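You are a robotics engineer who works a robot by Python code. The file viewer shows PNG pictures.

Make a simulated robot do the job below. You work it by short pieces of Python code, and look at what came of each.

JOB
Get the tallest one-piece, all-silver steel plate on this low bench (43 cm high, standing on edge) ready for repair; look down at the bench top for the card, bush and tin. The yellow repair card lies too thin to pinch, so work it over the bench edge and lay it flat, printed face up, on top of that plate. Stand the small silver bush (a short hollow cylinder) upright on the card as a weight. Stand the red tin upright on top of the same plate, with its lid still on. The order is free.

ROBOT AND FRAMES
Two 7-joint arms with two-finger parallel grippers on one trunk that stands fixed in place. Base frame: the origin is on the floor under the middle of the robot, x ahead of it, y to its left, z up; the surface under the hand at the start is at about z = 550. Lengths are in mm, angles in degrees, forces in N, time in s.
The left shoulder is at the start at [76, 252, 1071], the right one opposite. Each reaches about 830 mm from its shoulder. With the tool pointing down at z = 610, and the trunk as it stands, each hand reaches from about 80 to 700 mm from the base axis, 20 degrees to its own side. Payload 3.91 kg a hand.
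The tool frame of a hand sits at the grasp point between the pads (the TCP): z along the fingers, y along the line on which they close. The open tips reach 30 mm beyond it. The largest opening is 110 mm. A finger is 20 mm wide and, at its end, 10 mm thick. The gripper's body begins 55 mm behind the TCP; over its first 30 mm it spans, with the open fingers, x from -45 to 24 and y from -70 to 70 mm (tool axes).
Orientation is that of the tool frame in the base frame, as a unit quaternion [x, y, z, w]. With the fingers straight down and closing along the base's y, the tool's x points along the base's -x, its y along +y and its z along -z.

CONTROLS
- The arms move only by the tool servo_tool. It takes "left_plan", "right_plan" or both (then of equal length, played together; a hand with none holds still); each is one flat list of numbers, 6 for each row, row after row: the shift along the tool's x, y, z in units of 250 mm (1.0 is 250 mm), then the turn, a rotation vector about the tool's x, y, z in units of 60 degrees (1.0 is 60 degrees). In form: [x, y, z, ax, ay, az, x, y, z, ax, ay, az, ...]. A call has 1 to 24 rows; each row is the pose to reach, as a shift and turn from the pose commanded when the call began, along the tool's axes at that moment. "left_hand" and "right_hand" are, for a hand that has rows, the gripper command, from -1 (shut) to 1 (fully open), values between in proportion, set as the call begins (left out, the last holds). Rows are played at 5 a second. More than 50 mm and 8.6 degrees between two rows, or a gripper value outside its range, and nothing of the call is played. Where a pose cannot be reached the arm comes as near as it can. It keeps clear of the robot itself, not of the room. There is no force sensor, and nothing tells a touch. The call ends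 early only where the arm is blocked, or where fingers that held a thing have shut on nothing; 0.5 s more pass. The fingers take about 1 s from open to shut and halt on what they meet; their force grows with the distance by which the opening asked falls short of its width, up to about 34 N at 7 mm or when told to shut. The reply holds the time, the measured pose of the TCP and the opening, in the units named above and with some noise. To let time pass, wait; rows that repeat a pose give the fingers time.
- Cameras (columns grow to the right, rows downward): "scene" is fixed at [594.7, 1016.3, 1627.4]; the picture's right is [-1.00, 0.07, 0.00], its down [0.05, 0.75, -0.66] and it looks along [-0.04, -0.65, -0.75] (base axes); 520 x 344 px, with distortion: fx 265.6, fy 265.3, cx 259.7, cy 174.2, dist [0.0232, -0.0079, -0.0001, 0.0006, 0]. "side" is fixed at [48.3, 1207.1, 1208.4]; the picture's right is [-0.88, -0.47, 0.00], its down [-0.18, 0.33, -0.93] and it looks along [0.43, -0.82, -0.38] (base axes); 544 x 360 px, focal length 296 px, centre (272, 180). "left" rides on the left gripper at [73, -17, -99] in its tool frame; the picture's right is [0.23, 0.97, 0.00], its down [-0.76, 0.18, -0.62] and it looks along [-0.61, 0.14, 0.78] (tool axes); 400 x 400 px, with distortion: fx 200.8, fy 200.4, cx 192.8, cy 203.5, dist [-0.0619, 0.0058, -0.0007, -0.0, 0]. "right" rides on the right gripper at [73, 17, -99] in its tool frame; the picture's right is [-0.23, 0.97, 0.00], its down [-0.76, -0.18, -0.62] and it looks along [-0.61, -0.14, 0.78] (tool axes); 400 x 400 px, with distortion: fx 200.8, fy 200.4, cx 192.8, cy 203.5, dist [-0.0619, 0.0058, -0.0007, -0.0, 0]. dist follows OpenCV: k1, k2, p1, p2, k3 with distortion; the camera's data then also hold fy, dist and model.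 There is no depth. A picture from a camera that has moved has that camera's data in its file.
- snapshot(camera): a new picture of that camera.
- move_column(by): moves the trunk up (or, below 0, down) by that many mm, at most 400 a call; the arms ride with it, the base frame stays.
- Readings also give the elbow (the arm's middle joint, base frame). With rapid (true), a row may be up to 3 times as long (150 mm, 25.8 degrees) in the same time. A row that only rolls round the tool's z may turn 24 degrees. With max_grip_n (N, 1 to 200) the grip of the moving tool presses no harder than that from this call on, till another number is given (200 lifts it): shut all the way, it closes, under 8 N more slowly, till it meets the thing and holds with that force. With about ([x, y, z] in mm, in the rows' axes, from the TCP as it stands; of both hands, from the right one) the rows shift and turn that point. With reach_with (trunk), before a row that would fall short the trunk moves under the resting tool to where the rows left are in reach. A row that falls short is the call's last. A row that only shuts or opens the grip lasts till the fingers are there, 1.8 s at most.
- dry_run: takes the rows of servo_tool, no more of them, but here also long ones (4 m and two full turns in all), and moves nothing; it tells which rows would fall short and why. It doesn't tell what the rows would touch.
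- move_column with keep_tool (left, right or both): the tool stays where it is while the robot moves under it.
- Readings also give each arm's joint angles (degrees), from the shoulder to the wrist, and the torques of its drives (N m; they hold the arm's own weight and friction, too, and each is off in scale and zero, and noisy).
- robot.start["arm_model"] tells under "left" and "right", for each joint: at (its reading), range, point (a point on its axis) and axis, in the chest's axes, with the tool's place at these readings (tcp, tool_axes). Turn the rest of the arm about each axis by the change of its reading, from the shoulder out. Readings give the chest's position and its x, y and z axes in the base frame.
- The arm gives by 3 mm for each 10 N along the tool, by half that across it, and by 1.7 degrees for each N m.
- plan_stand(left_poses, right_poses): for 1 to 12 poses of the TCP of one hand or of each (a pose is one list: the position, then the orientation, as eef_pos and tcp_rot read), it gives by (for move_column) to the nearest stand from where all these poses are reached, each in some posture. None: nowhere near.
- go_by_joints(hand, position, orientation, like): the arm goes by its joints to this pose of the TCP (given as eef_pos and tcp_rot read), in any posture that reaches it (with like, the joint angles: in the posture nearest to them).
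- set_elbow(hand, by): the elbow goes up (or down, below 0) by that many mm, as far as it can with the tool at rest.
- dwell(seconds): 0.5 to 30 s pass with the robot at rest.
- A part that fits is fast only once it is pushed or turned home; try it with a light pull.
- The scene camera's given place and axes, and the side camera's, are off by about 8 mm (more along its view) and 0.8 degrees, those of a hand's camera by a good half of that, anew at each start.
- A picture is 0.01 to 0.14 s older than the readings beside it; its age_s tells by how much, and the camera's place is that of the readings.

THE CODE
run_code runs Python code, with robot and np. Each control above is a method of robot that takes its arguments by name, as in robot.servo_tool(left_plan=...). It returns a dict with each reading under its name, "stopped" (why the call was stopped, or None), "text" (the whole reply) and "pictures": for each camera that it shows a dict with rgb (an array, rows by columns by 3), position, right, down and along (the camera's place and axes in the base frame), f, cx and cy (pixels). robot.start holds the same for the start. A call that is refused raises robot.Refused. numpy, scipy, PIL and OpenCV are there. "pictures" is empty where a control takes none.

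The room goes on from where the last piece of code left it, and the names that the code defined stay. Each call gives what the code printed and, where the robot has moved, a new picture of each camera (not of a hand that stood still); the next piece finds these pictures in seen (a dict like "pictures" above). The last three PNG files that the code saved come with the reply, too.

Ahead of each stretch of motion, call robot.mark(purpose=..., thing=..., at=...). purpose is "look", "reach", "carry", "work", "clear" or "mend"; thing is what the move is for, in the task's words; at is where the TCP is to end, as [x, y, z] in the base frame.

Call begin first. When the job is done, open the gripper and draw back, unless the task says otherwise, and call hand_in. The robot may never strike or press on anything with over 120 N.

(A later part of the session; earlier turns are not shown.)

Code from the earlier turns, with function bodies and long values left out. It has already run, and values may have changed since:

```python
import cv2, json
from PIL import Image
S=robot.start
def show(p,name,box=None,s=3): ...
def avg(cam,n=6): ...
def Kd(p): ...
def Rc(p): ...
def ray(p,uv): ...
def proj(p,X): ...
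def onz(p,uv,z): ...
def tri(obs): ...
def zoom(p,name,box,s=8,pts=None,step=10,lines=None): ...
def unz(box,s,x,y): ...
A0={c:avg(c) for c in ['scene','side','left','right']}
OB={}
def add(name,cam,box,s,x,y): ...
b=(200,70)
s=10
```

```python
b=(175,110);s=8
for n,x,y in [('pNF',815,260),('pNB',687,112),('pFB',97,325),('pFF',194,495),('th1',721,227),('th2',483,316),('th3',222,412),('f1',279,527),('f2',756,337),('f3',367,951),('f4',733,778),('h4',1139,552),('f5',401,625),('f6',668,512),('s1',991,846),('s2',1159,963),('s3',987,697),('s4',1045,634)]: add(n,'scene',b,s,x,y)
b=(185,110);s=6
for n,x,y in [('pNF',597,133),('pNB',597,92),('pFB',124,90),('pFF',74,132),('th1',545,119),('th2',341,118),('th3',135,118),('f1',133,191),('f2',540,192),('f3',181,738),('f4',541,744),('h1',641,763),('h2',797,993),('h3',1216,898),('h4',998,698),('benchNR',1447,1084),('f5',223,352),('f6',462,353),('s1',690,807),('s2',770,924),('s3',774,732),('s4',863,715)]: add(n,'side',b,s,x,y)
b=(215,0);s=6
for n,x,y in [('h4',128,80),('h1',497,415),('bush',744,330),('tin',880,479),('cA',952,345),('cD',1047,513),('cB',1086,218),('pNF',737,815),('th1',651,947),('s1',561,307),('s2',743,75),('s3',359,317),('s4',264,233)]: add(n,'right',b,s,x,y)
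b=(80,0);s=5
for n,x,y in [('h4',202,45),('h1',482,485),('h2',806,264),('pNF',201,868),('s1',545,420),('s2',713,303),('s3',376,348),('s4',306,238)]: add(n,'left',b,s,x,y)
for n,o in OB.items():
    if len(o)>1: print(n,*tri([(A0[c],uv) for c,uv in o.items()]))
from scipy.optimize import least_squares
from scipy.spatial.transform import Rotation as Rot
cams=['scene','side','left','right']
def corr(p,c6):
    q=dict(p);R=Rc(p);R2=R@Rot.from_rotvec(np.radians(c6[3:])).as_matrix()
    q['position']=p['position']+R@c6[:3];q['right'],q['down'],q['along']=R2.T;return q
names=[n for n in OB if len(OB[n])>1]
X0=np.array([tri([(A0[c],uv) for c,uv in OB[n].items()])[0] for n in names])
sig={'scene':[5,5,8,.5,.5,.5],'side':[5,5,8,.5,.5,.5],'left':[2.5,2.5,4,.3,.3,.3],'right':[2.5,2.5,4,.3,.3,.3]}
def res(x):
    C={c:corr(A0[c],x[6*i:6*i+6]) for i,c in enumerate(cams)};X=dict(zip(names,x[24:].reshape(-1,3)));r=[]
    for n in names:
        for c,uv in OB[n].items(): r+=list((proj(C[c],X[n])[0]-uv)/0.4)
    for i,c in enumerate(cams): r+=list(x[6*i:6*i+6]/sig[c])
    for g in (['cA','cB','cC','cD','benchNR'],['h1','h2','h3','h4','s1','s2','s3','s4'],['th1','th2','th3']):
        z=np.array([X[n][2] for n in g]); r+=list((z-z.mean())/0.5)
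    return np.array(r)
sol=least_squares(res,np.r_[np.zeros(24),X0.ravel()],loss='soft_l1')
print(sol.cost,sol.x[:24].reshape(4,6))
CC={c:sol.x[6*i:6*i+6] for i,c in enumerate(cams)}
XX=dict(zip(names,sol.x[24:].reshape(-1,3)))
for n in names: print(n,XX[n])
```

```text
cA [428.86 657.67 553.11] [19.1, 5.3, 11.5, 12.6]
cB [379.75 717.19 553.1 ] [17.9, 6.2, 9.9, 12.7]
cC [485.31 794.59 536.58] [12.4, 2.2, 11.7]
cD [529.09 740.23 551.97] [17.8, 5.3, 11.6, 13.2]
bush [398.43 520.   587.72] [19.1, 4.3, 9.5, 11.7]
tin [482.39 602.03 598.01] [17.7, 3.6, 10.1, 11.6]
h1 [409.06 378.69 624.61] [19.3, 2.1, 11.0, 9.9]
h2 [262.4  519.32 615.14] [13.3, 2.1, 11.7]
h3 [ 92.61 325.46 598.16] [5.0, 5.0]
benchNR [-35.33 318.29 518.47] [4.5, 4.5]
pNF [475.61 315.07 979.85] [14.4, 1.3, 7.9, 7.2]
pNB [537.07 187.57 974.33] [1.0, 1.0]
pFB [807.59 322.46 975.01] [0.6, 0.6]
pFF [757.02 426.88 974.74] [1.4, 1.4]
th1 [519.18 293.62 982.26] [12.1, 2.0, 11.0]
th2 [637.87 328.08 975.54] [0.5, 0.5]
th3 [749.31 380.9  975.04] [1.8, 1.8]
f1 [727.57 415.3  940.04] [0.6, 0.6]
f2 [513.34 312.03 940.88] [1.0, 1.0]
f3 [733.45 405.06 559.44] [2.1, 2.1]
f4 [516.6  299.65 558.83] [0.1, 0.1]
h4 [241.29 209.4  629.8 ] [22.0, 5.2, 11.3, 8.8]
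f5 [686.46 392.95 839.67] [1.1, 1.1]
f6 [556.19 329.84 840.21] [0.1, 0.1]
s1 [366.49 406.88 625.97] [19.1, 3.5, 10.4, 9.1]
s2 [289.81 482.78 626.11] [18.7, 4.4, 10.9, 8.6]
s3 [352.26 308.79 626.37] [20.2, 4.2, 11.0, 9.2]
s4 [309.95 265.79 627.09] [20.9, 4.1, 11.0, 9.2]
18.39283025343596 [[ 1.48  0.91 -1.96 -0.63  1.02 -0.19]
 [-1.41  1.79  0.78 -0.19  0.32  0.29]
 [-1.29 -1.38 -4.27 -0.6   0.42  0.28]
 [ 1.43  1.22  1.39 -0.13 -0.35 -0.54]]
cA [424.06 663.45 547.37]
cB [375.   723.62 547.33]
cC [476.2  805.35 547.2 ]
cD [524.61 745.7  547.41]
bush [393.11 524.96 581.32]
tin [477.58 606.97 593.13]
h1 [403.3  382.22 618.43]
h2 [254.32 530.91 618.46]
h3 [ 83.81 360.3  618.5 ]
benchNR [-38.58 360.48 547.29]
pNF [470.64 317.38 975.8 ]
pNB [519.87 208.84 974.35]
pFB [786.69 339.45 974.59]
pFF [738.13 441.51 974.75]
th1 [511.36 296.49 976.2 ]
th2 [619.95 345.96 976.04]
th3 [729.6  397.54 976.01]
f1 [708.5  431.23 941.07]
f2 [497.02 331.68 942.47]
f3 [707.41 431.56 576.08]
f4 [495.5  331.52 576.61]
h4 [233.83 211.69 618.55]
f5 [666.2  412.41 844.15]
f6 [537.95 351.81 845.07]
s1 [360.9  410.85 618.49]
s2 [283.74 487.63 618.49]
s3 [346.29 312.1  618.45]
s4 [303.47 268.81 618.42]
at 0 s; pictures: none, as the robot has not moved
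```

```python
C0={c:corr(A0[c],CC[c]) for c in cams}
zb=547.3
e=[onz(C0['scene'],unz((220,195),8,*q),zb) for q in [(1259,118),(1060,418),(800,790),(530,1185)]]
e.append(onz(C0['left'],OB['benchFar']['left'],zb))
e+= [onz(C0['left'],unz((200,70),10,*q),zb) for q in [(750,0),(880,400),(1000,780)]]
e+= [onz(C0['side'],unz((140,250),8,*q),zb) for q in [(300,872),(850,724),(1355,584)]]
e=np.array(e);print(e)
m=e.mean(0);d=np.linalg.svd(e-m)[2][0];d*=np.sign(d[0]);print(m,d,np.degrees(np.arctan2(d[1],d[0])))
nb=np.array([-d[1],d[0],0]);print((e-m)@nb)
for n in ['cA','cB','cC','cD','tin','bush']: print(n,(XX[n]-m)@nb,(XX[n]-m)@d)
def ori(yaw,pitch=90,roll=0):
    # tool z: azimuth yaw, 'pitch' below horizontal; roll 0 = closing line horizontal
    R0=np.array([[-1,0,0],[0,1,0],[0,0,-1.]])
    return Rot.from_euler('z',yaw,degrees=True).as_matrix()@Rot.from_euler('y',pitch-90,degrees=True).as_matrix()@R0@Rot.from_euler('z',roll,degrees=True).as_matrix()
def pose(p,R): return [float(v) for v in list(p)+list(Rot.from_matrix(R).as_quat())]
print(ori(0,0,0),ori(0,0,90))
def ps(*L):
    try: return robot.plan_stand(left_poses=[pose(*a) for a in L])['text']
    except Exception as ex: return str(ex)
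T={'tin':([478,607,580],ori(40,90)),'tin70':([478,607,580],ori(40,70)),'tinP':([695,356,1010],ori(10,90)),'tinP70':([695,356,1010],ori(10,70)),
'drag':([455,730,577],ori(45,90)),'drag2':([395,790,577],ori(45,90)),'drag70':([395,790,577],ori(45,70)),
'g+':([340,790,548],ori(0,0,90)),'g-':([340,790,548],ori(0,0,-90)),'g-20+':([340,810,548],ori(-20,0,90)),'g-20-':([340,810,548],ori(-20,0,-90)),'g-45+':([350,840,548],ori(-45,0,90)),'g-45-':([350,840,548],ori(-45,0,-90)),
'p+':([500,370,980],ori(-25,0,90)),'p-':([500,370,980],ori(-25,0,-90))}
for k,v in T.items(): print(k,ps(v))
```

```text
[[-39.22 359.35 547.3 ]
 [138.64 540.84 547.3 ]
 [322.34 720.38 547.3 ]
 [475.16 871.6  547.3 ]
 [557.82 956.33 547.3 ]
 [267.86 663.44 547.3 ]
 [366.31 762.18 547.3 ]
 [481.76 879.27 547.3 ]
 [476.61 879.46 547.3 ]
 [358.34 762.02 547.3 ]
 [235.98 638.35 547.3 ]]
[331.05 730.29 547.3 ] [ 0.71  0.71 -0.  ] 44.940215691756
[-1.02  1.81 -0.86 -1.77 -0.18 -2.69 -2.33 -1.    2.77  3.19  2.08]
cA -113.01148270129389 18.61304354709748
cB -35.77039635700586 26.39281566421974
cC -49.39746101445658 155.75721111710968
cD -125.81346547792143 147.8902285678715
tin -190.79580452897736 16.60110287032354
bush -189.18185822859536 -101.11391390108133
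[[-0.  0.  1.]
 [ 0.  1.  0.]
 [-1.  0. -0.]] [[-0.  0.  1.]
 [ 1.  0.  0.]
 [-0.  1. -0.]]
tin by: -200.0
tin70 by: -100.0
tinP by: None
tinP70 by: 0.0
drag by: -300.0
drag2 by: -300.0
drag70 by: -300.0
g+ by: -300.0
g- by: -300.0
g-20+ by: None
g-20- by: None
g-45+ by: None
g-45- by: None
p+ by: 0.0
p- by: 0.0
at 0 s; pictures: scene, side
```

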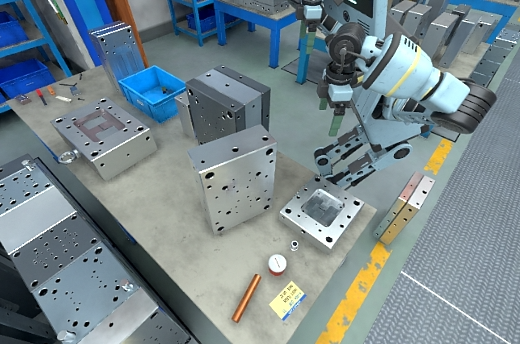

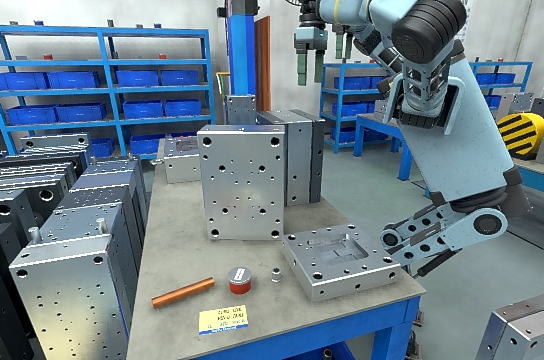

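```python
zoom(A0['side'],'a.png',(220,258,290,300),20,step=5)
zoom(A0['scene'],'b.png',(260,235,305,280),24,step=5)
zoom(A0['right'],'c.png',(325,42,380,97),20,step=5)
f3=lambda x,y:unz((0,0),3,x,y)
print('mould top corners',tri([(C0['scene'],f3(812,266)),(C0['side'],f3(976,361))]))
zt=tri([(C0['scene'],f3(812,266)),(C0['side'],f3(976,361))])[0][2]
for q in [(708,337),(557,248),(665,195)]: print(onz(C0['scene'],f3(*q),zt))
print('rod',onz(C0['scene'],unz((220,195),8,306,645),zb+13),onz(C0['scene'],unz((220,195),8,120,1003),zb+13))
print('flat',[onz(C0['scene'],unz((220,195),8,*q),618.5) for q in [(476,135),(889,434),(1158,63)]])
```

```text
mould top corners (array([451.88, -73.48, 949.61]), [0.6, 0.6])
[614.76  97.6  949.61]
[ 846.17 -141.86  949.61]
[ 681.3  -301.98  949.61]
rod [556.04 640.1  560.3 ] [650.11 792.   560.3 ]
flat [array([443.82, 386.4 , 618.5 ]), array([257.4 , 575.28, 618.5 ]), array([ 46.87, 362.69, 618.5 ])]
at 0 s; pictures: a.png, b.png, c.png
```

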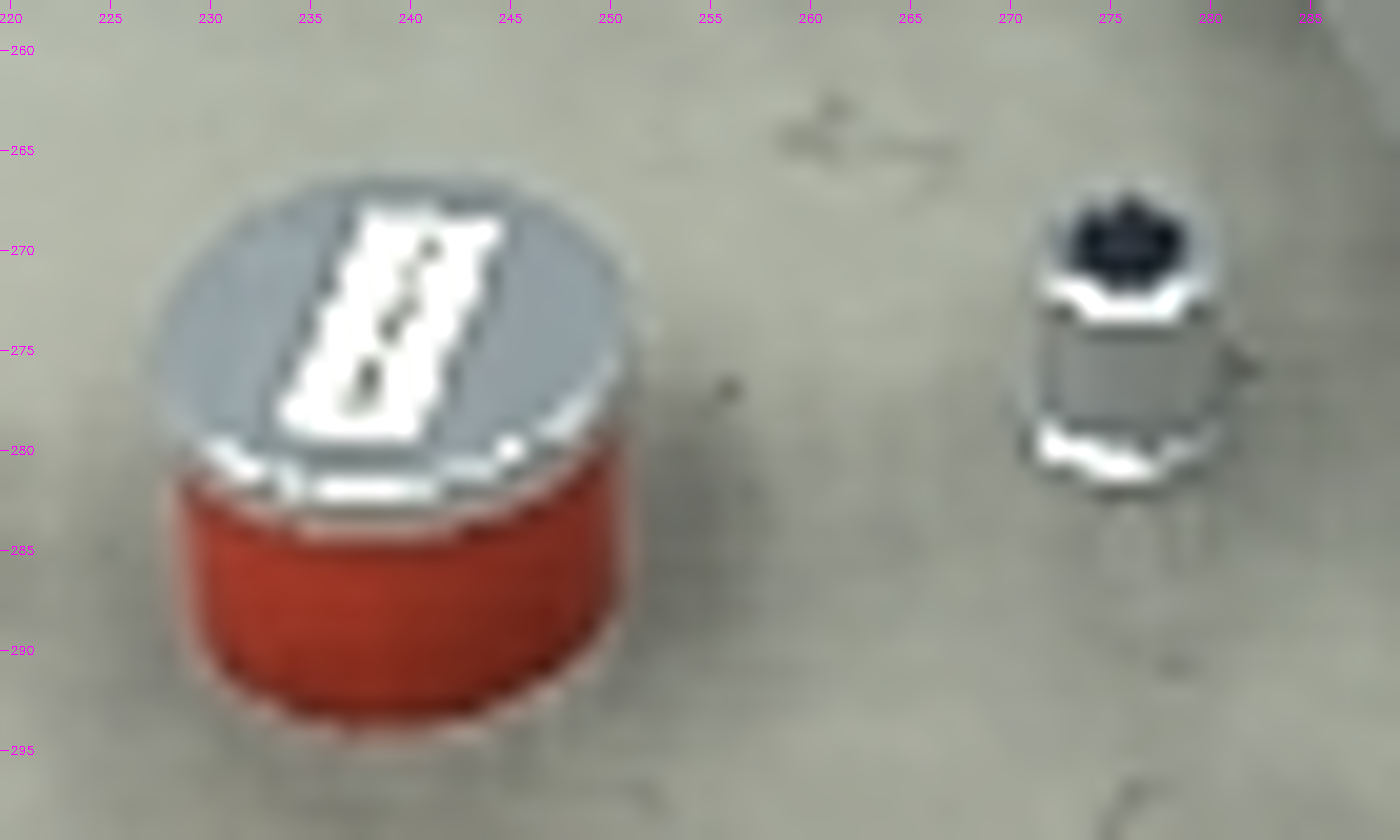

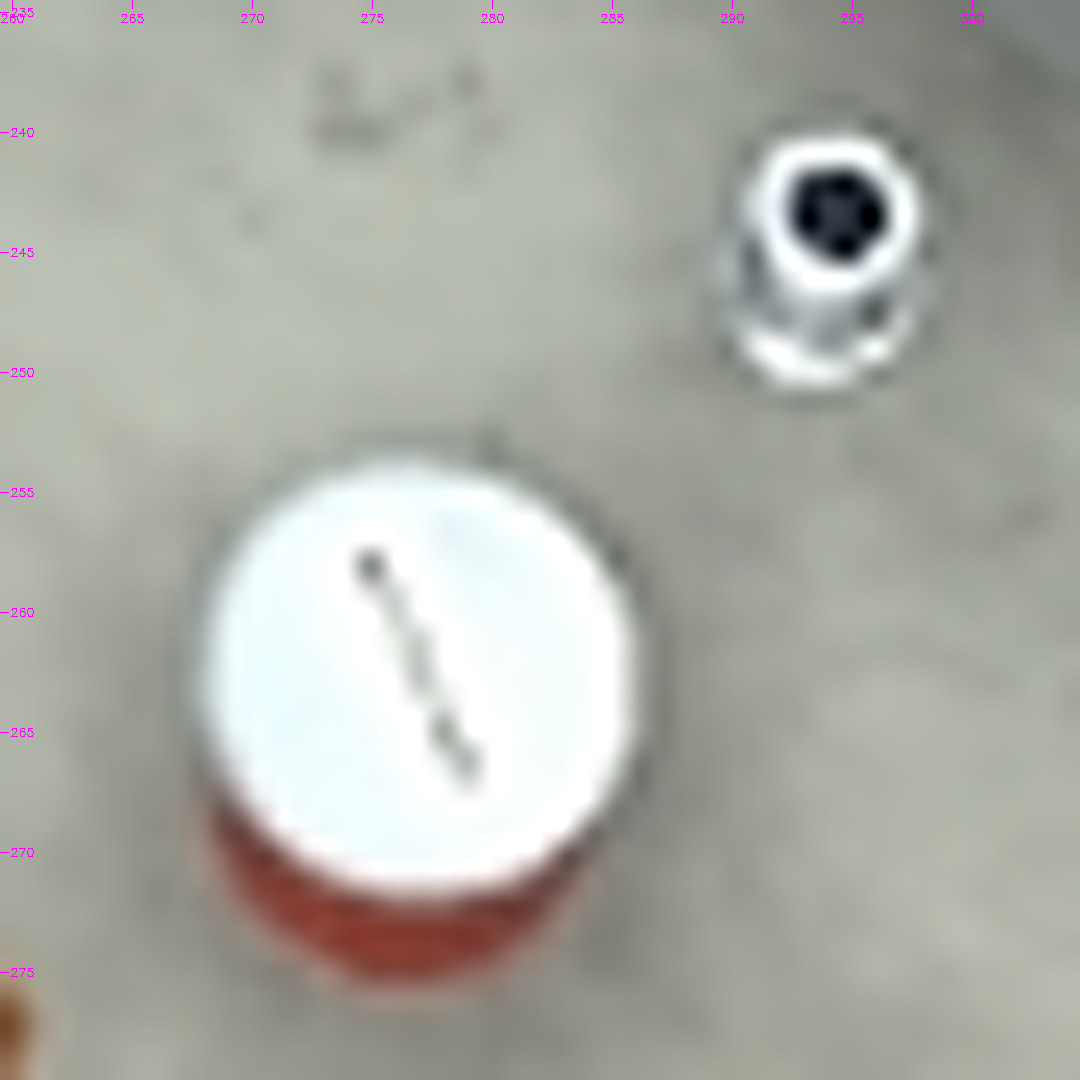

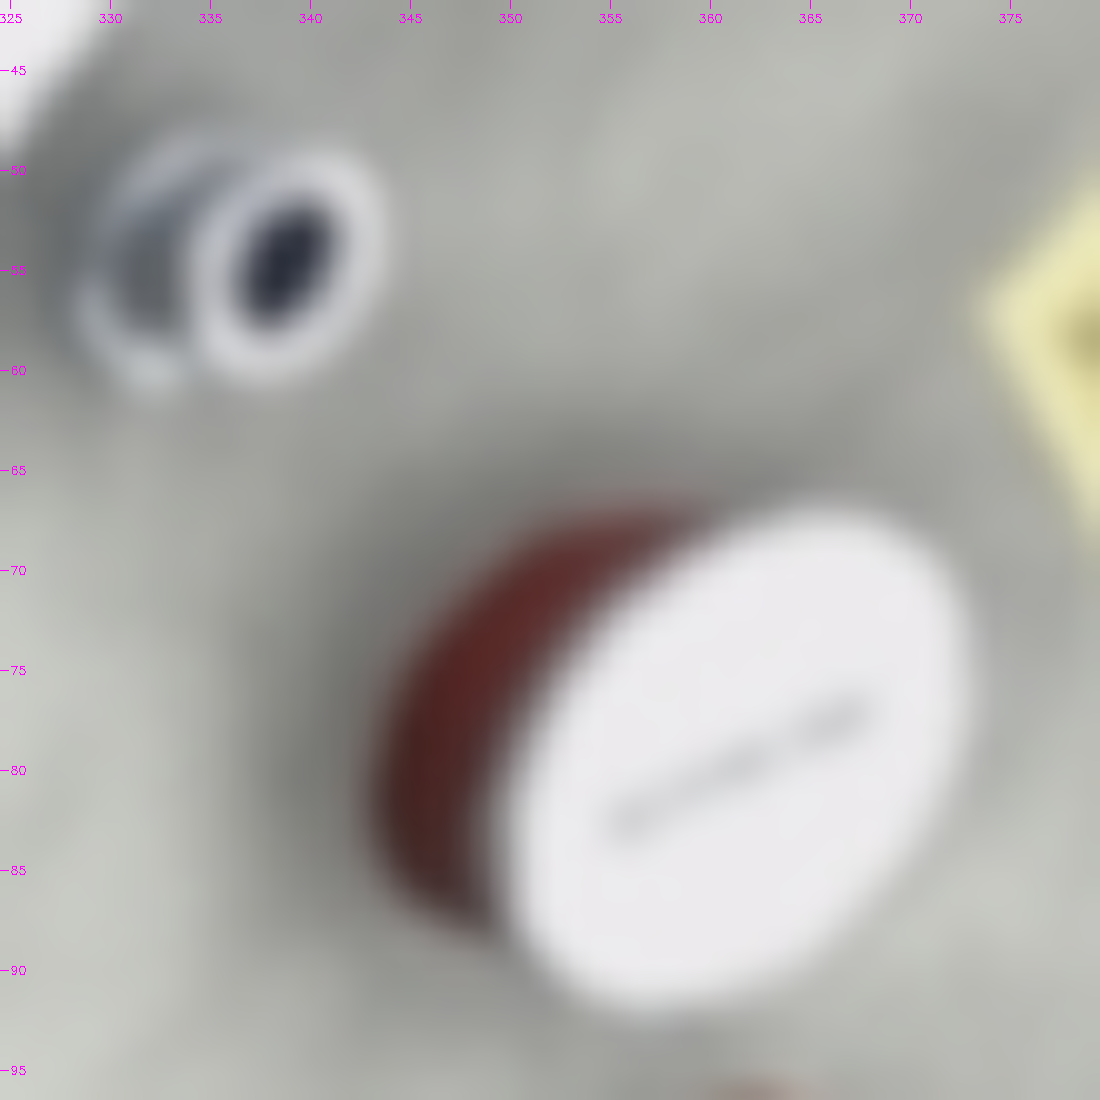

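```python
def circ(c,r,z,n=48): 
    a=np.linspace(0,2*np.pi,n+1); return np.c_[c[0]+r*np.cos(a),c[1]+r*np.sin(a),np.full(n+1,z)]
tin=XX['tin'];bush=XX['bush']
L=[circ(tin,35,zb),circ(tin,37,zb+36),circ(tin,37,zb+46),circ(bush,17,zb),circ(bush,14.5,zb+34)]
zoom(C0['side'],'a.png',(220,258,290,300),20,step=5,lines=[proj(C0['side'],l) for l in L])
AM=S['arm_model']['left']
at=np.array(AM['at']);rng=np.array(AM['range']);PT=np.array(AM['point']);AX=np.array(AM['axis']);AX/=np.linalg.norm(AX,axis=1)[:,None]
def rod(a,t):
    K=np.array([[0,-a[2],a[1]],[a[2],0,-a[0]],[-a[1],a[0],0]]);return np.eye(3)+np.sin(t)*K+(1-np.cos(t))*K@K
def fk(q,ch):
    R=ch[1].copy();t=ch[0].copy();ps_=[];ax=[]
    for i in range(7):
        ps_.append(R@PT[i]+t);ax.append(R@AX[i])
        Ri=rod(AX[i],np.radians(q[i]-at[i]));t=t+R@(PT[i]-Ri@PT[i]);R=R@Ri
    return R@np.array(AM['tcp'])+t,R@np.array(AM['tool_axes']).T,np.array(ps_),np.array(ax)
def chest(r): return np.array(r['chest position'],float),np.array(r['chest axes'],float).T
ch0=chest(S);print(fk(at,ch0)[:3])
def ik(p,R,q0,ch,it=40,cen=0.02):
    q=np.array(q0,float);mid=rng.mean(1);hw=(rng[:,1]-rng[:,0])/2
    for k in range(it):
        P,Q,pt,ax=fk(q,ch)
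        e=np.r_[(p-P)/300,Rot.from_matrix(R@Q.T).as_rotvec()]
        J=np.r_[np.cross(ax,P-pt).T/300,ax.T]
        Ji=J.T@np.linalg.inv(J@J.T+1e-3*np.eye(6))
        g=-((q-mid)/hw)**3*cen*(k<it-8)
        dq=Ji@e+(np.eye(7)-Ji@J)@g
        dq*=min(1,0.3/(np.abs(dq).max()+1e-9))
        q=np.clip(q+np.degrees(dq),rng[:,0],rng[:,1])
    P,Q,pt,ax=fk(q,ch)
    return q,np.linalg.norm(p-P),np.degrees(Rot.from_matrix(R@Q.T).magnitude()),pt
chL=(ch0[0]+[0,0,-300],ch0[1])
T={'tin':([465,610,573],ori(-15,25,180)),'tinP':([683,356,1003],ori(0,25,180)),
'dragT':([440,735,575],ori(20,60,180)),'dragT2':([340,735,575],ori(20,60,180)),'dragV':([440,735,575],ori(20,90,180)),
'g+':([290,735,548],ori(-10,0,90)),'g-':([290,735,548],ori(-10,0,-90)),'p+':([450,290,980],ori(-15,0,90)),'p-':([450,290,980],ori(-15,0,-90)),
'bush':([385,525,580],ori(0,50,180)),'bushP':([560,300,1010],ori(0,50,180))}
for k,(p,R) in T.items():
    print(k,ps((p,R)))
    seen_=[]
    for q5 in (-120,-40,40,120):
      for q6 in (-50,50):
       for q7 in (-100,100):
        q,e1,e2,pt=ik(np.array(p,float),R,[40,50,0,70,q5,q6,q7],chL,60,0.1)
        if e1<2 and e2<1 and not any(np.abs(q-s_).max()<60 for s_ in seen_): seen_.append(q);print('   ',q.round(),pt[3].round())
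print(ps(*[T[k] for k in ['tin','tinP','dragT','dragT2','g-','p-','bush','bushP']]))
```

```text
(array([ 350.16,  417.4 , 1174.49]), array([[-1., -0., -0.],
       [ 0.,  1., -0.],
       [ 0., -0., -1.]]), array([[  75.82,  183.  , 1071.09],
       [  75.82,  253.  , 1071.09],
       [  70.29,  338.1 , 1123.05],
       [  83.41,  530.1 , 1257.75],
       [ 172.53,  509.5 , 1304.62],
       [ 350.2 ,  417.4 , 1364.51],
       [ 350.2 ,  417.4 , 1309.51]]))
tin by: -200.0
    [-21.  68.  48.  96. -54.  31. -57.] [  4. 570. 692.]
    [  13.  119.  -43.   96. -106.  -43.   31.] [142. 554. 900.]
    [ 33.  35.  49.  96.  75. -78. 134.] [101. 463. 513.]
    [  49.  107.  -58.   96.   43.   27. -131.] [ 70. 579. 846.]
tinP by: 0.0
    [ 137.   42.  -55.   75.   57.  -79. -155.] [325. 458. 859.]
    [ 141.   44.  -61.   75. -119.   77.   26.] [316. 463. 869.]
    [130. -12.  39.  75. -28. -95. 148.] [399. 203. 840.]
    [136. -18.  53.  75. 139.  90. -41.] [384. 171. 871.]
dragT by: -300.0
    [   1.   77.   40.   80. -103.   66.    3.] [ 68. 582. 713.]
    [100.  22.  78.  80. -37. -97. 110.] [357. 402. 668.]
    [ 41. 105. -36.  80. -69.  38.   0.] [ 89. 579. 845.]
    [ 37.  59.  34.  80.  52. -88. 172.] [114. 547. 617.]
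    [  2. 130. -39.  80.  19.  23. -58.] [193. 521. 933.]
    [103.  21.  79.  80. 140.  96. -72.] [361. 400. 678.]
dragT2 by: -200.0
    [ -17.   62.   66.   93. -106.   74.   -3.] [-15. 560. 674.]
    [  91.   26.   79.   93.  -29. -111.  102.] [325. 424. 629.]
    [  30.   47.   59.   93.   45. -102.  161.] [ 84. 513. 562.]
    [ 80.  28.  74.  93. 164. 115. -67.] [292. 435. 592.]
dragV by: -300.0
    [ -40.  147.  -61.   51. -128.  -72.  127.] [332. 456. 840.]
    [  97.   75.  -55.   51. -102.   95.   -7.] [181. 569. 743.]
    [ 108.   30.   71.   51.  -64. -101.  123.] [343. 446. 717.]
    [-16. 119.  -0.  51. -39.  68. -17.] [215. 544. 857.]
    [  81.   50.   22.   51.   11. -115.  152.] [250. 515. 660.]
    [-20. 111.  21.  51. 121. -75. 169.] [194. 560. 830.]
    [121.  29.  91.  51.  90.  89. -59.] [354. 439. 769.]
g+ by: -300.0
    [ -56.   68.   43.   69. -140.  -68.  134.] [-28. 570. 745.]
    [ -5.  43.  60.  69. -36.  66.  -3.] [-46. 500. 582.]
    [  24.   35.   79.   69.  104.  -88. -169.] [ 46. 466. 516.]
    [-10.  45.  57.  69. 152. -64. 172.] [-55. 508. 599.]
g- by: -300.0
    [ -52.   66.   43.   69. -145.  -66.  -44.] [-36. 566. 736.]
    [-35.  58.  45.  69.  13.  61. 149.] [-60. 547. 689.]
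    [  14.   37.   72.   69.  -63.   80. -172.] [  8. 475. 531.]
    [ 17.  36.  74.  69. 113. -82.   9.] [ 18. 472. 525.]
p+ by: 100.0
    [  58.  128.    6.  136. -137.   23. -172.] [ 11. 512. 972.]
    [ 11. 100.  67. 136.  61. -51. -28.] [118. 575. 848.]
    [ 106.   64.  -17.  136. -121.   76.  136.] [229. 549. 757.]
    [  22.  102.   54.  136. -119.   49.  153.] [108. 574. 858.]
    [109.  68. -22. 136.  60. -72. -42.] [212. 558. 769.]
p- by: 100.0
    [  58.  128.    6.  136.   42.  -23. -172.] [ 10. 512. 973.]
    [104.  61. -13. 136.  58. -79. 134.] [243. 541. 748.]
    [  35.  104.   40.  136. -120.   45.  -24.] [ 92. 571. 873.]
    [ 25. 102.  51. 136.  61. -48. 154.] [105. 574. 861.]
bush by: 0.0
    [ -25.   59.   61.  128.   69.  -61. -168.] [-41. 552. 678.]
    [ -12.   54.   55.  128. -113.   70.    8.] [-31. 538. 633.]
    [  36.   24.   51.  128.   46. -112.  161.] [116. 411. 479.]
bushP by: 0.0
    [ 151.   40.  -62.   80.   78. -109. -144.] [305. 446. 918.]
    [ 10. 142.  54.  80. -65.  78.  32.] [ 196.  438. 1023.]
    [155.  41. -68.  80. -98. 106.  36.] [294. 452. 928.]
    [   1.  139.   69.   80.  106.  -85. -145.] [221. 452. 997.]
by: -300.0
at 0 s; pictures: scene, side, a.png
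```

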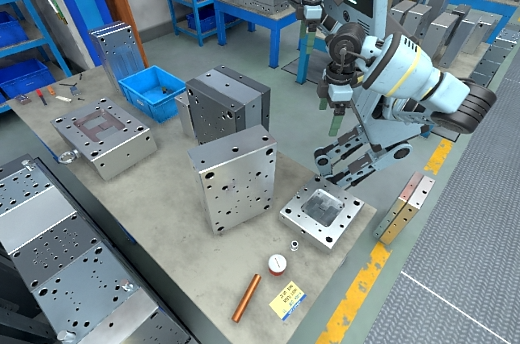

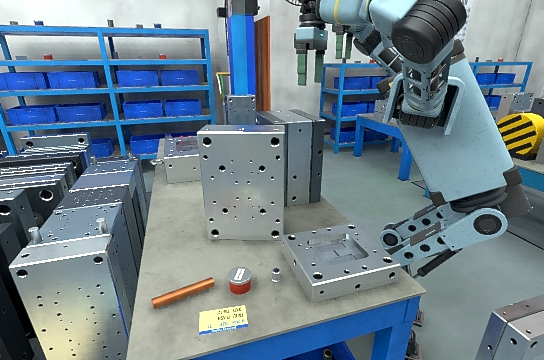

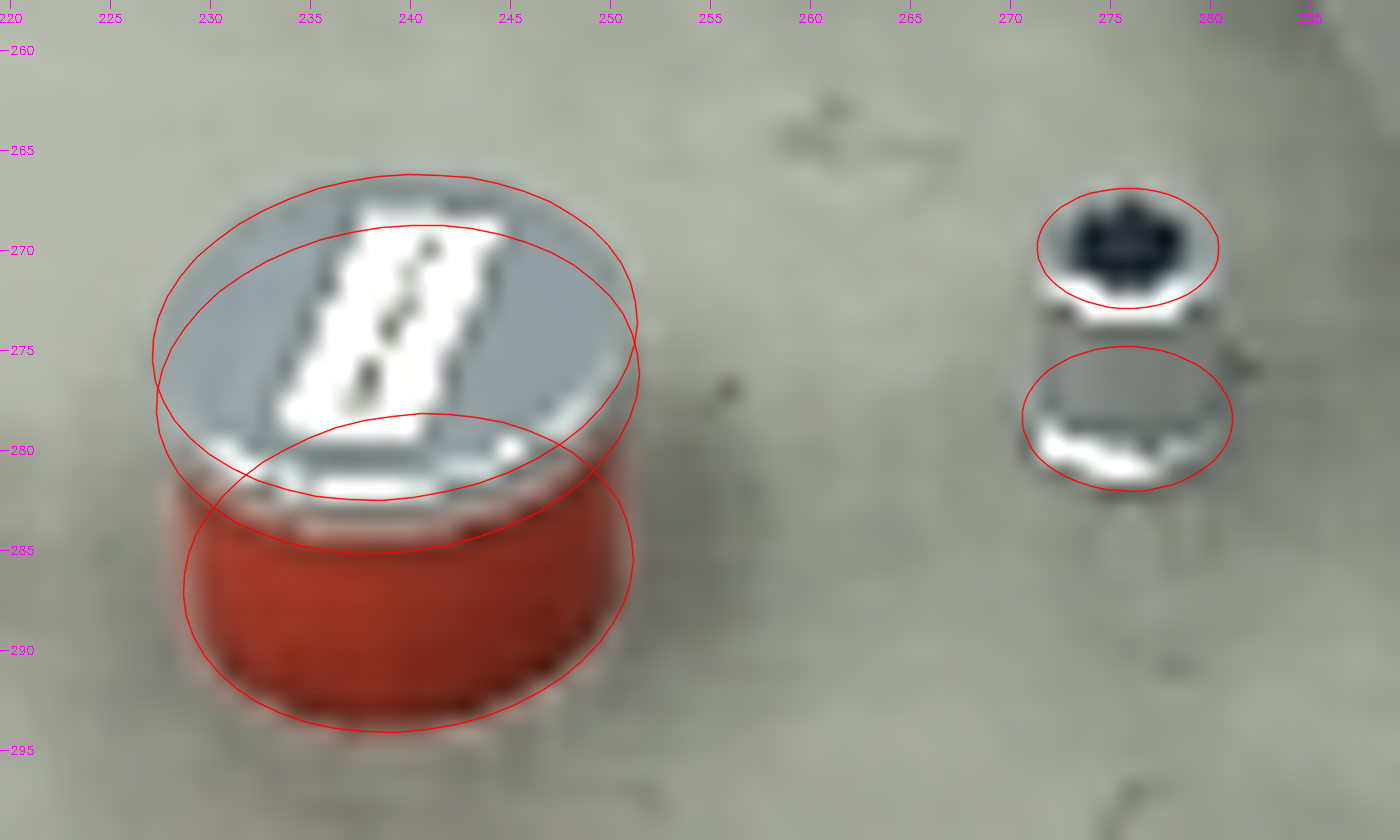

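```python
print('knee',tri([(C0['scene'],f3(968,483)),(C0['side'],f3(1170,718))]))
print('hip',tri([(C0['scene'],f3(1205,460)),(C0['side'],f3(1462,675))]))
pl=np.array(S['left_eef_pos'])
pts=[A0['left']['position'],pl,pl+[0,55,-30],pl+[0,-55,-30],pl+[0,0,190],A0['right']['position']]
zoom(C0['side'],'a.png',(280,0,400,100),11,pts=proj(C0['side'],pts))
zoom(C0['scene'],'b.png',(280,0,420,145),8,pts=proj(C0['scene'],pts))
show(C0['right'],'c.png')
```

```text
knee (array([104.34, -81.09, 428.66]), [2.7, 2.7])
hip (array([-184.91,  141.69,  702.89]), [1.3, 1.3])
at 0 s; pictures: a.png, b.png, c.png
```

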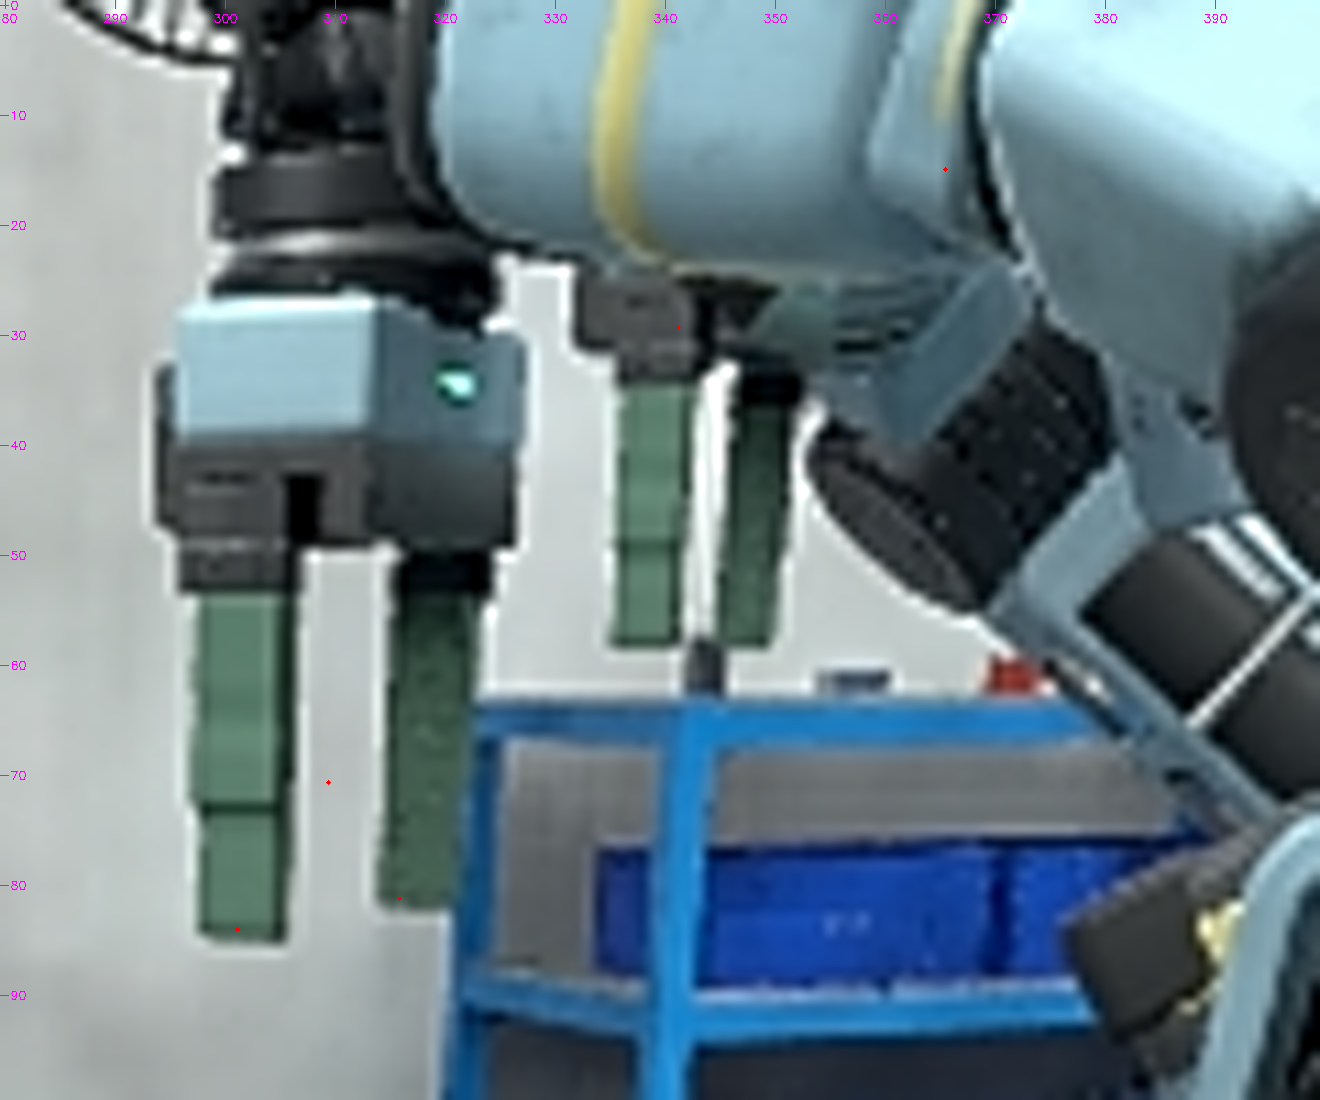

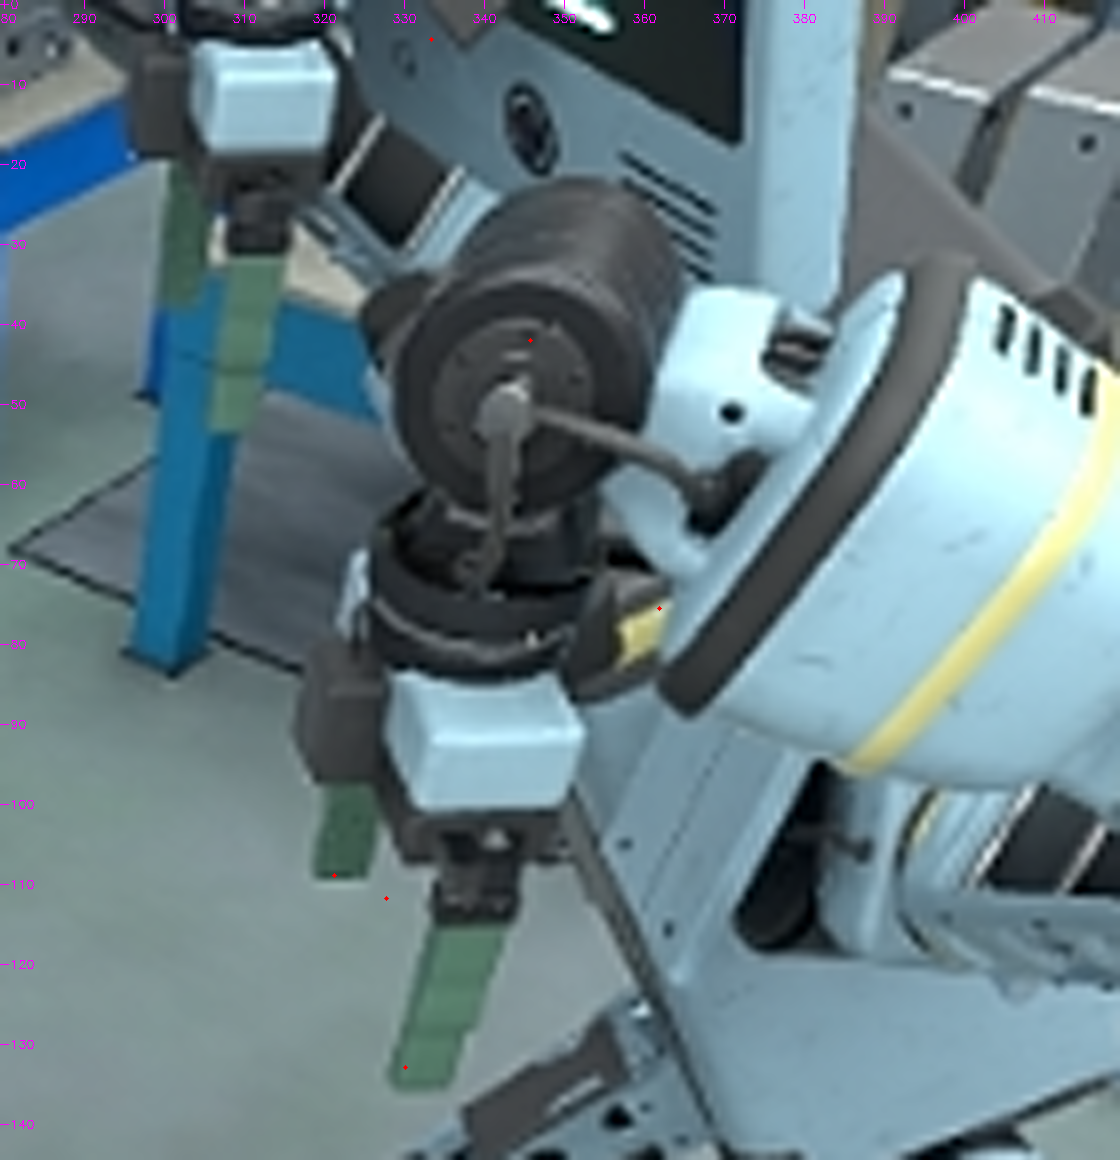

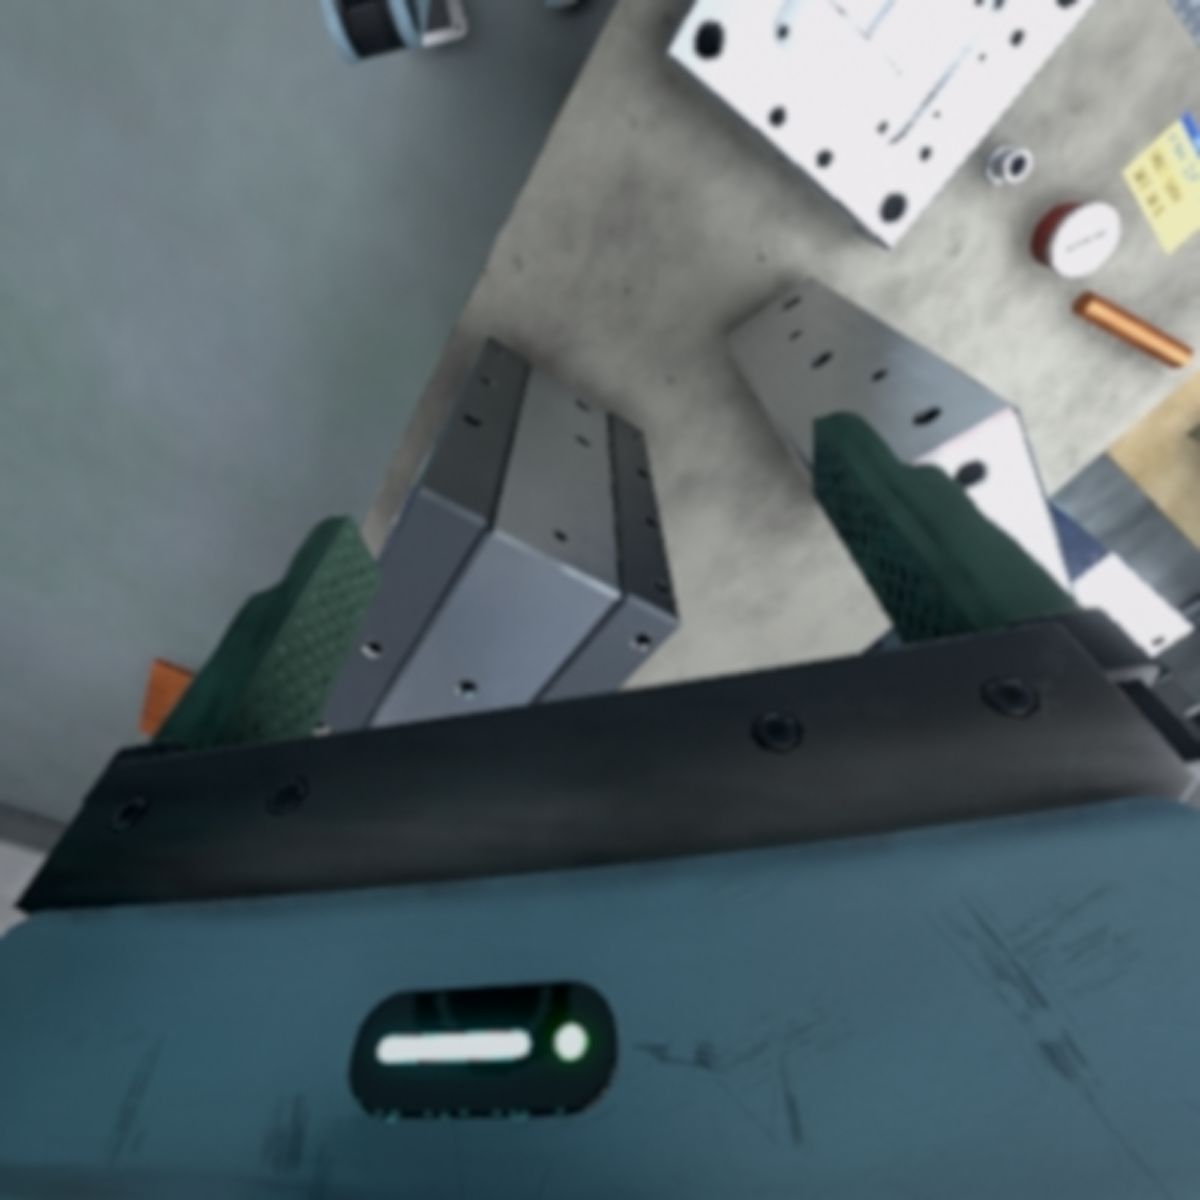

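```python
from scipy.spatial.transform import Slerp
from scipy.ndimage import gaussian_filter1d
CMD=[np.array(S['left_eef_pos'],float),ori(0,90)]
def meas(r): return np.array(r['left_eef_pos'],float),Rot.from_quat(r['left_tcp_rot']).as_matrix()
def path(wps,start=None,v=44,w=7.6,blend=0.6,ease=(2,2.5),nmin=2):
    W=[start or CMD]+[(np.array(p,float),R) for p,R in wps]
    P=np.array([a[0] for a in W]);Q=Rot.from_matrix([a[1] for a in W])
    c=[max(np.linalg.norm(P[i+1]-P[i])/v,np.degrees((Q[i].inv()*Q[i+1]).magnitude())/w,1e-3) for i in range(len(W)-1)]
    s=np.r_[0,np.cumsum(c)];N=600;u=np.linspace(0,s[-1],N);u[-1]=s[-1]
    Pd=np.c_[[np.interp(u,s,P[:,k]) for k in range(3)]].T;Qd=Slerp(s,Q)(u).as_quat()
    for i in range(1,N):
        if Qd[i]@Qd[i-1]<0:Qd[i]*=-1
    D=np.c_[Pd,Qd]
    if len(W)>2 and blend>0:
        E=np.r_[2*D[0]-D[:0:-1],D,2*D[-1]-D[-2::-1]]
        D=gaussian_filter1d(E,min(blend/s[-1]*N,N/5),axis=0)[N-1:2*N-1]
    Qr=Rot.from_quat(D[:,3:])
    ds=np.maximum(np.linalg.norm(np.diff(D[:,:3],axis=0),axis=1)/v,np.degrees((Qr[:-1].inv()*Qr[1:]).magnitude())/w)+1e-9
    s=np.r_[0,np.cumsum(ds)]
    for n in range(nmin,200):
        k=np.arange(n);sp=np.minimum(1,np.minimum((k+1)/(ease[0]+1),(n-k)/(ease[1]+1)))
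        if sp.sum()>=s[-1]:break
    t=np.minimum(np.cumsum(sp)/sp.sum()*s[-1],s[-1])
    return list(zip(np.c_[[np.interp(t,s,D[:,k]) for k in range(3)]].T,Slerp(s,Qr)(t).as_matrix()))
def rows(PP):
    o=[]
    for p,R in PP: o+=list(CMD[1].T@(np.array(p)-CMD[0])/250)+list(np.degrees(Rot.from_matrix(CMD[1].T@R).as_rotvec())/60)
    return [float(x) for x in o]
LOG=[]
def rep(r):
    p,R=meas(r)
    print('t',r['clock'],'stop',r['stopped'],'pos',p,'err',p-CMD[0],'rot err',np.degrees(Rot.from_matrix(R@CMD[1].T).as_rotvec()),'open',r['left_opening'])
    print('  q',r['left_joint angles'],'elbow',r['left_elbow'],'tq',r['left_joint torques'],'chest',r['chest position'])
def go(PP,hand=None,**kw):
    global last
    assert len(PP)<=24,len(PP)
    if hand is not None: kw['left_hand']=float(hand/55-1)
    r=robot.servo_tool(left_plan=rows(PP),**kw)
    CMD[0],CMD[1]=np.array(PP[-1][0],float),PP[-1][1]
    last=r;LOG.append(r);rep(r)
    if r['stopped'] or np.linalg.norm(meas(r)[0]-CMD[0])>6: print(r['text']); raise RuntimeError('stopped')
    return r
def dry(PP): print(robot.dry_run(left_plan=rows(PP))['text'])
pe=XX['pFF']-XX['pNF']+XX['pFB']-XX['pNB'];pe[2]=0;pe/=np.linalg.norm(pe);pn=np.array([-pe[1],pe[0],0])
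p0=(XX['pNF']+XX['pNB'])/2;p0[2]=zb+430
UP=np.array([0,0,1.])
print(p0,pe,np.degrees(np.arctan2(pe[1],pe[0])))
Rt=ori(-15,40);gt=np.array([tin[0],tin[1],zb+18])-20*Rt[:,2]
pre=gt-85*Rt[:,2]+15*UP
PP=path([(pre,Rt)]);print(len(PP),gt,pre)
Rp=ori(0,40);gp=p0+230*pe+18*UP-20*Rp[:,2]
dry([(pre,Rt),(gt,Rt),([500,560,1060],ori(-10,40)),(gp+50*UP,Rp),(gp,Rp)])
q=at.copy()
for p,R in PP+path([(gt,Rt),([500,560,1060],ori(-10,40)),(gp+50*UP,Rp),(gp,Rp)],start=(pre,Rt)):
    q,e1,e2,pt=ik(p,R,q,ch0,15);print(p.round(),q.round(),round(e1,1),pt[3].round())
```

```text
[495.25 263.11 977.3 ] [0.9  0.43 0.  ] 25.489643414690896
16 [462.78 610.93 578.16] [399.88 627.78 647.79]
every row is in reach
[ 351.  421. 1162.] [  39.  119.   23.  108.  129. -105.   28.] 0.0 [  81.  537. 1246.]
[ 353.  432. 1136.] [  42.  114.   20.  112.  124. -104.   28.] 0.0 [  77.  552. 1220.]
[ 357.  447. 1098.] [  49.  105.   13.  116.  115. -103.   28.] 0.0 [  76.  573. 1167.]
[ 361.  463. 1059.] [  51.   84.   20.  120.  101. -115.   29.] 4.5 [ 111.  585. 1057.]
[ 364.  478. 1021.] [  33.   76.   37.  123.   92. -115.   23.] 2.7 [ 101.  580. 1006.]
[368. 493. 983.] [  27.   67.   42.  124.   84. -114.   16.] 0.0 [ 88. 567. 957.]
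[372. 509. 944.] [  21.   60.   45.  124.   77. -110.    7.] 0.0 [ 69. 551. 920.]
[375. 524. 906.] [  16.   54.   47.  122.   72. -103.   -1.] 0.0 [ 47. 534. 893.]
[379. 540. 867.] [ 12.  49.  47. 120.  69. -96.  -9.] 0.0 [ 28. 518. 873.]
[383. 555. 829.] [ 10.  44.  46. 116.  67. -88. -17.] 0.0 [ 13. 502. 857.]
[386. 571. 790.] [  9.  41.  45. 110.  67. -80. -26.] 0.0 [  5. 487. 844.]
[390. 586. 752.] [ 10.  38.  43. 103.  68. -73. -35.] 0.0 [  3. 475. 833.]
[394. 601. 714.] [ 11.  36.  41.  95.  72. -68. -46.] 0.0 [  8. 466. 823.]
[397. 615. 681.] [ 14.  35.  40.  86.  76. -64. -56.] 0.0 [ 19. 460. 815.]
[399. 623. 659.] [ 16.  35.  39.  79.  79. -62. -64.] 0.0 [ 29. 457. 811.]
[400. 628. 648.] [ 18.  34.  39.  76.  80. -62. -68.] 0.0 [ 36. 456. 809.]
[409. 625. 637.] [ 20.  34.  37.  73.  80. -61. -69.] 0.0 [ 45. 455. 807.]
[428. 620. 617.] [ 24.  34.  34.  68.  79. -59. -72.] 0.0 [ 67. 452. 803.]
[460. 610. 600.] [ 31.  33.  29.  62.  78. -56. -73.] 0.0 [ 98. 448. 800.]
[468. 604. 641.] [ 28.  35.  30.  72.  75. -57. -63.] 0.0 [ 84. 455. 805.]
[471. 600. 684.] [ 25.  37.  30.  80.  73. -59. -54.] 0.0 [ 73. 464. 812.]
[474. 595. 726.] [ 24.  39.  32.  87.  72. -62. -46.] 0.0 [ 67. 475. 821.]
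[477. 591. 768.] [ 23.  42.  33.  92.  71. -65. -39.] 0.0 [ 65. 487. 832.]
[481. 586. 811.] [ 23.  45.  34.  97.  71. -67. -33.] 0.0 [ 67. 500. 846.]
[484. 582. 853.] [ 24.  48.  35. 100.  71. -70. -27.] 0.0 [ 73. 513. 861.]
[487. 577. 895.] [ 26.  52.  36. 103.  72. -73. -21.] 0.0 [ 80. 527. 880.]
[491. 573. 938.] [ 28.  57.  36. 104.  74. -76. -16.] 0.0 [ 89. 541. 903.]
[494. 568. 980.] [ 31.  62.  35. 104.  76. -78. -11.] 0.0 [ 98. 555. 930.]
[ 498.  563. 1022.] [ 35.  68.  33. 104.  79. -78.  -7.] 0.0 [107. 567. 962.]
[ 514.  546. 1055.] [ 40.  76.  24. 103.  82. -75.  -0.] 0.0 [ 113.  579. 1006.]
[ 543.  515. 1059.] [ 62.  81.  -4. 104.  82. -68.   8.] 0.0 [ 128.  582. 1040.]
[ 572.  484. 1059.] [ 78.  72. -16. 104.  72. -75.  13.] 0.0 [ 176.  567. 1016.]
[ 601.  453. 1059.] [ 86.  64. -22. 102.  64. -79.  17.] 0.0 [ 218.  548. 1003.]
[ 631.  422. 1059.] [ 92.  57. -28. 100.  57. -81.  21.] 0.0 [256. 525. 999.]
[ 660.  391. 1058.] [ 96.  51. -32.  96.  52. -82.  24.] 0.0 [288. 500. 998.]
[ 683.  367. 1044.] [ 98.  46. -36.  93.  47. -81.  26.] 0.0 [307. 482. 994.]
[ 687.  363. 1020.] [ 95.  46. -37.  93.  46. -79.  27.] 0.0 [304. 481. 984.]
[ 688.  362. 1008.] [ 94.  47. -37.  94.  45. -77.  28.] 0.0 [301. 482. 979.]
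at 0 s; pictures: scene, side
```

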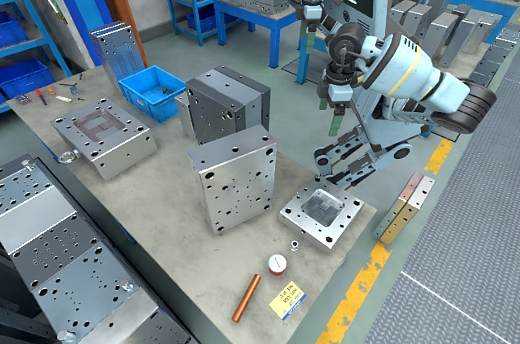

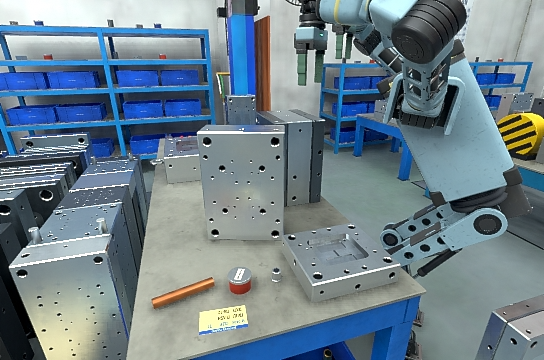

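```python
PP=path([([385,560,960],ori(-8,72)),(pre,Rt)],blend=2)
r=robot.dry_run(left_plan=rows(PP));print(r['text'],len(PP))
if 'every row is in reach' in r['text']:
    robot.mark(purpose='reach',thing='red tin',at=gt.tolist())
    go(PP,110)
    A1={c:avg(c,4) for c in ['scene','side','left']};R1=last
    zoom(A1['left'],'a.png',(0,0,400,270),4,step=20)
    zoom(A1['side'],'b.png',(190,170,360,340),7)
```

```text
every row is in reach 16
t 5.5 stop None pos [398.6 628.6 646.2] err [-1.28  0.82 -1.59] rot err [0.16 0.   0.24] open 110.0
  q [16.2, 36.2, 36.6, 75.5, 83.5, -59.2, -67.6] elbow [29.2, 462.8, 816.7] tq [2.82, 13.15, 5.64, 5.18, 0.52, 0.4, 0.02] chest [59.2, -0.4, 1081.1]
at 6 s; pictures: scene, left, side, a.png, b.png
```

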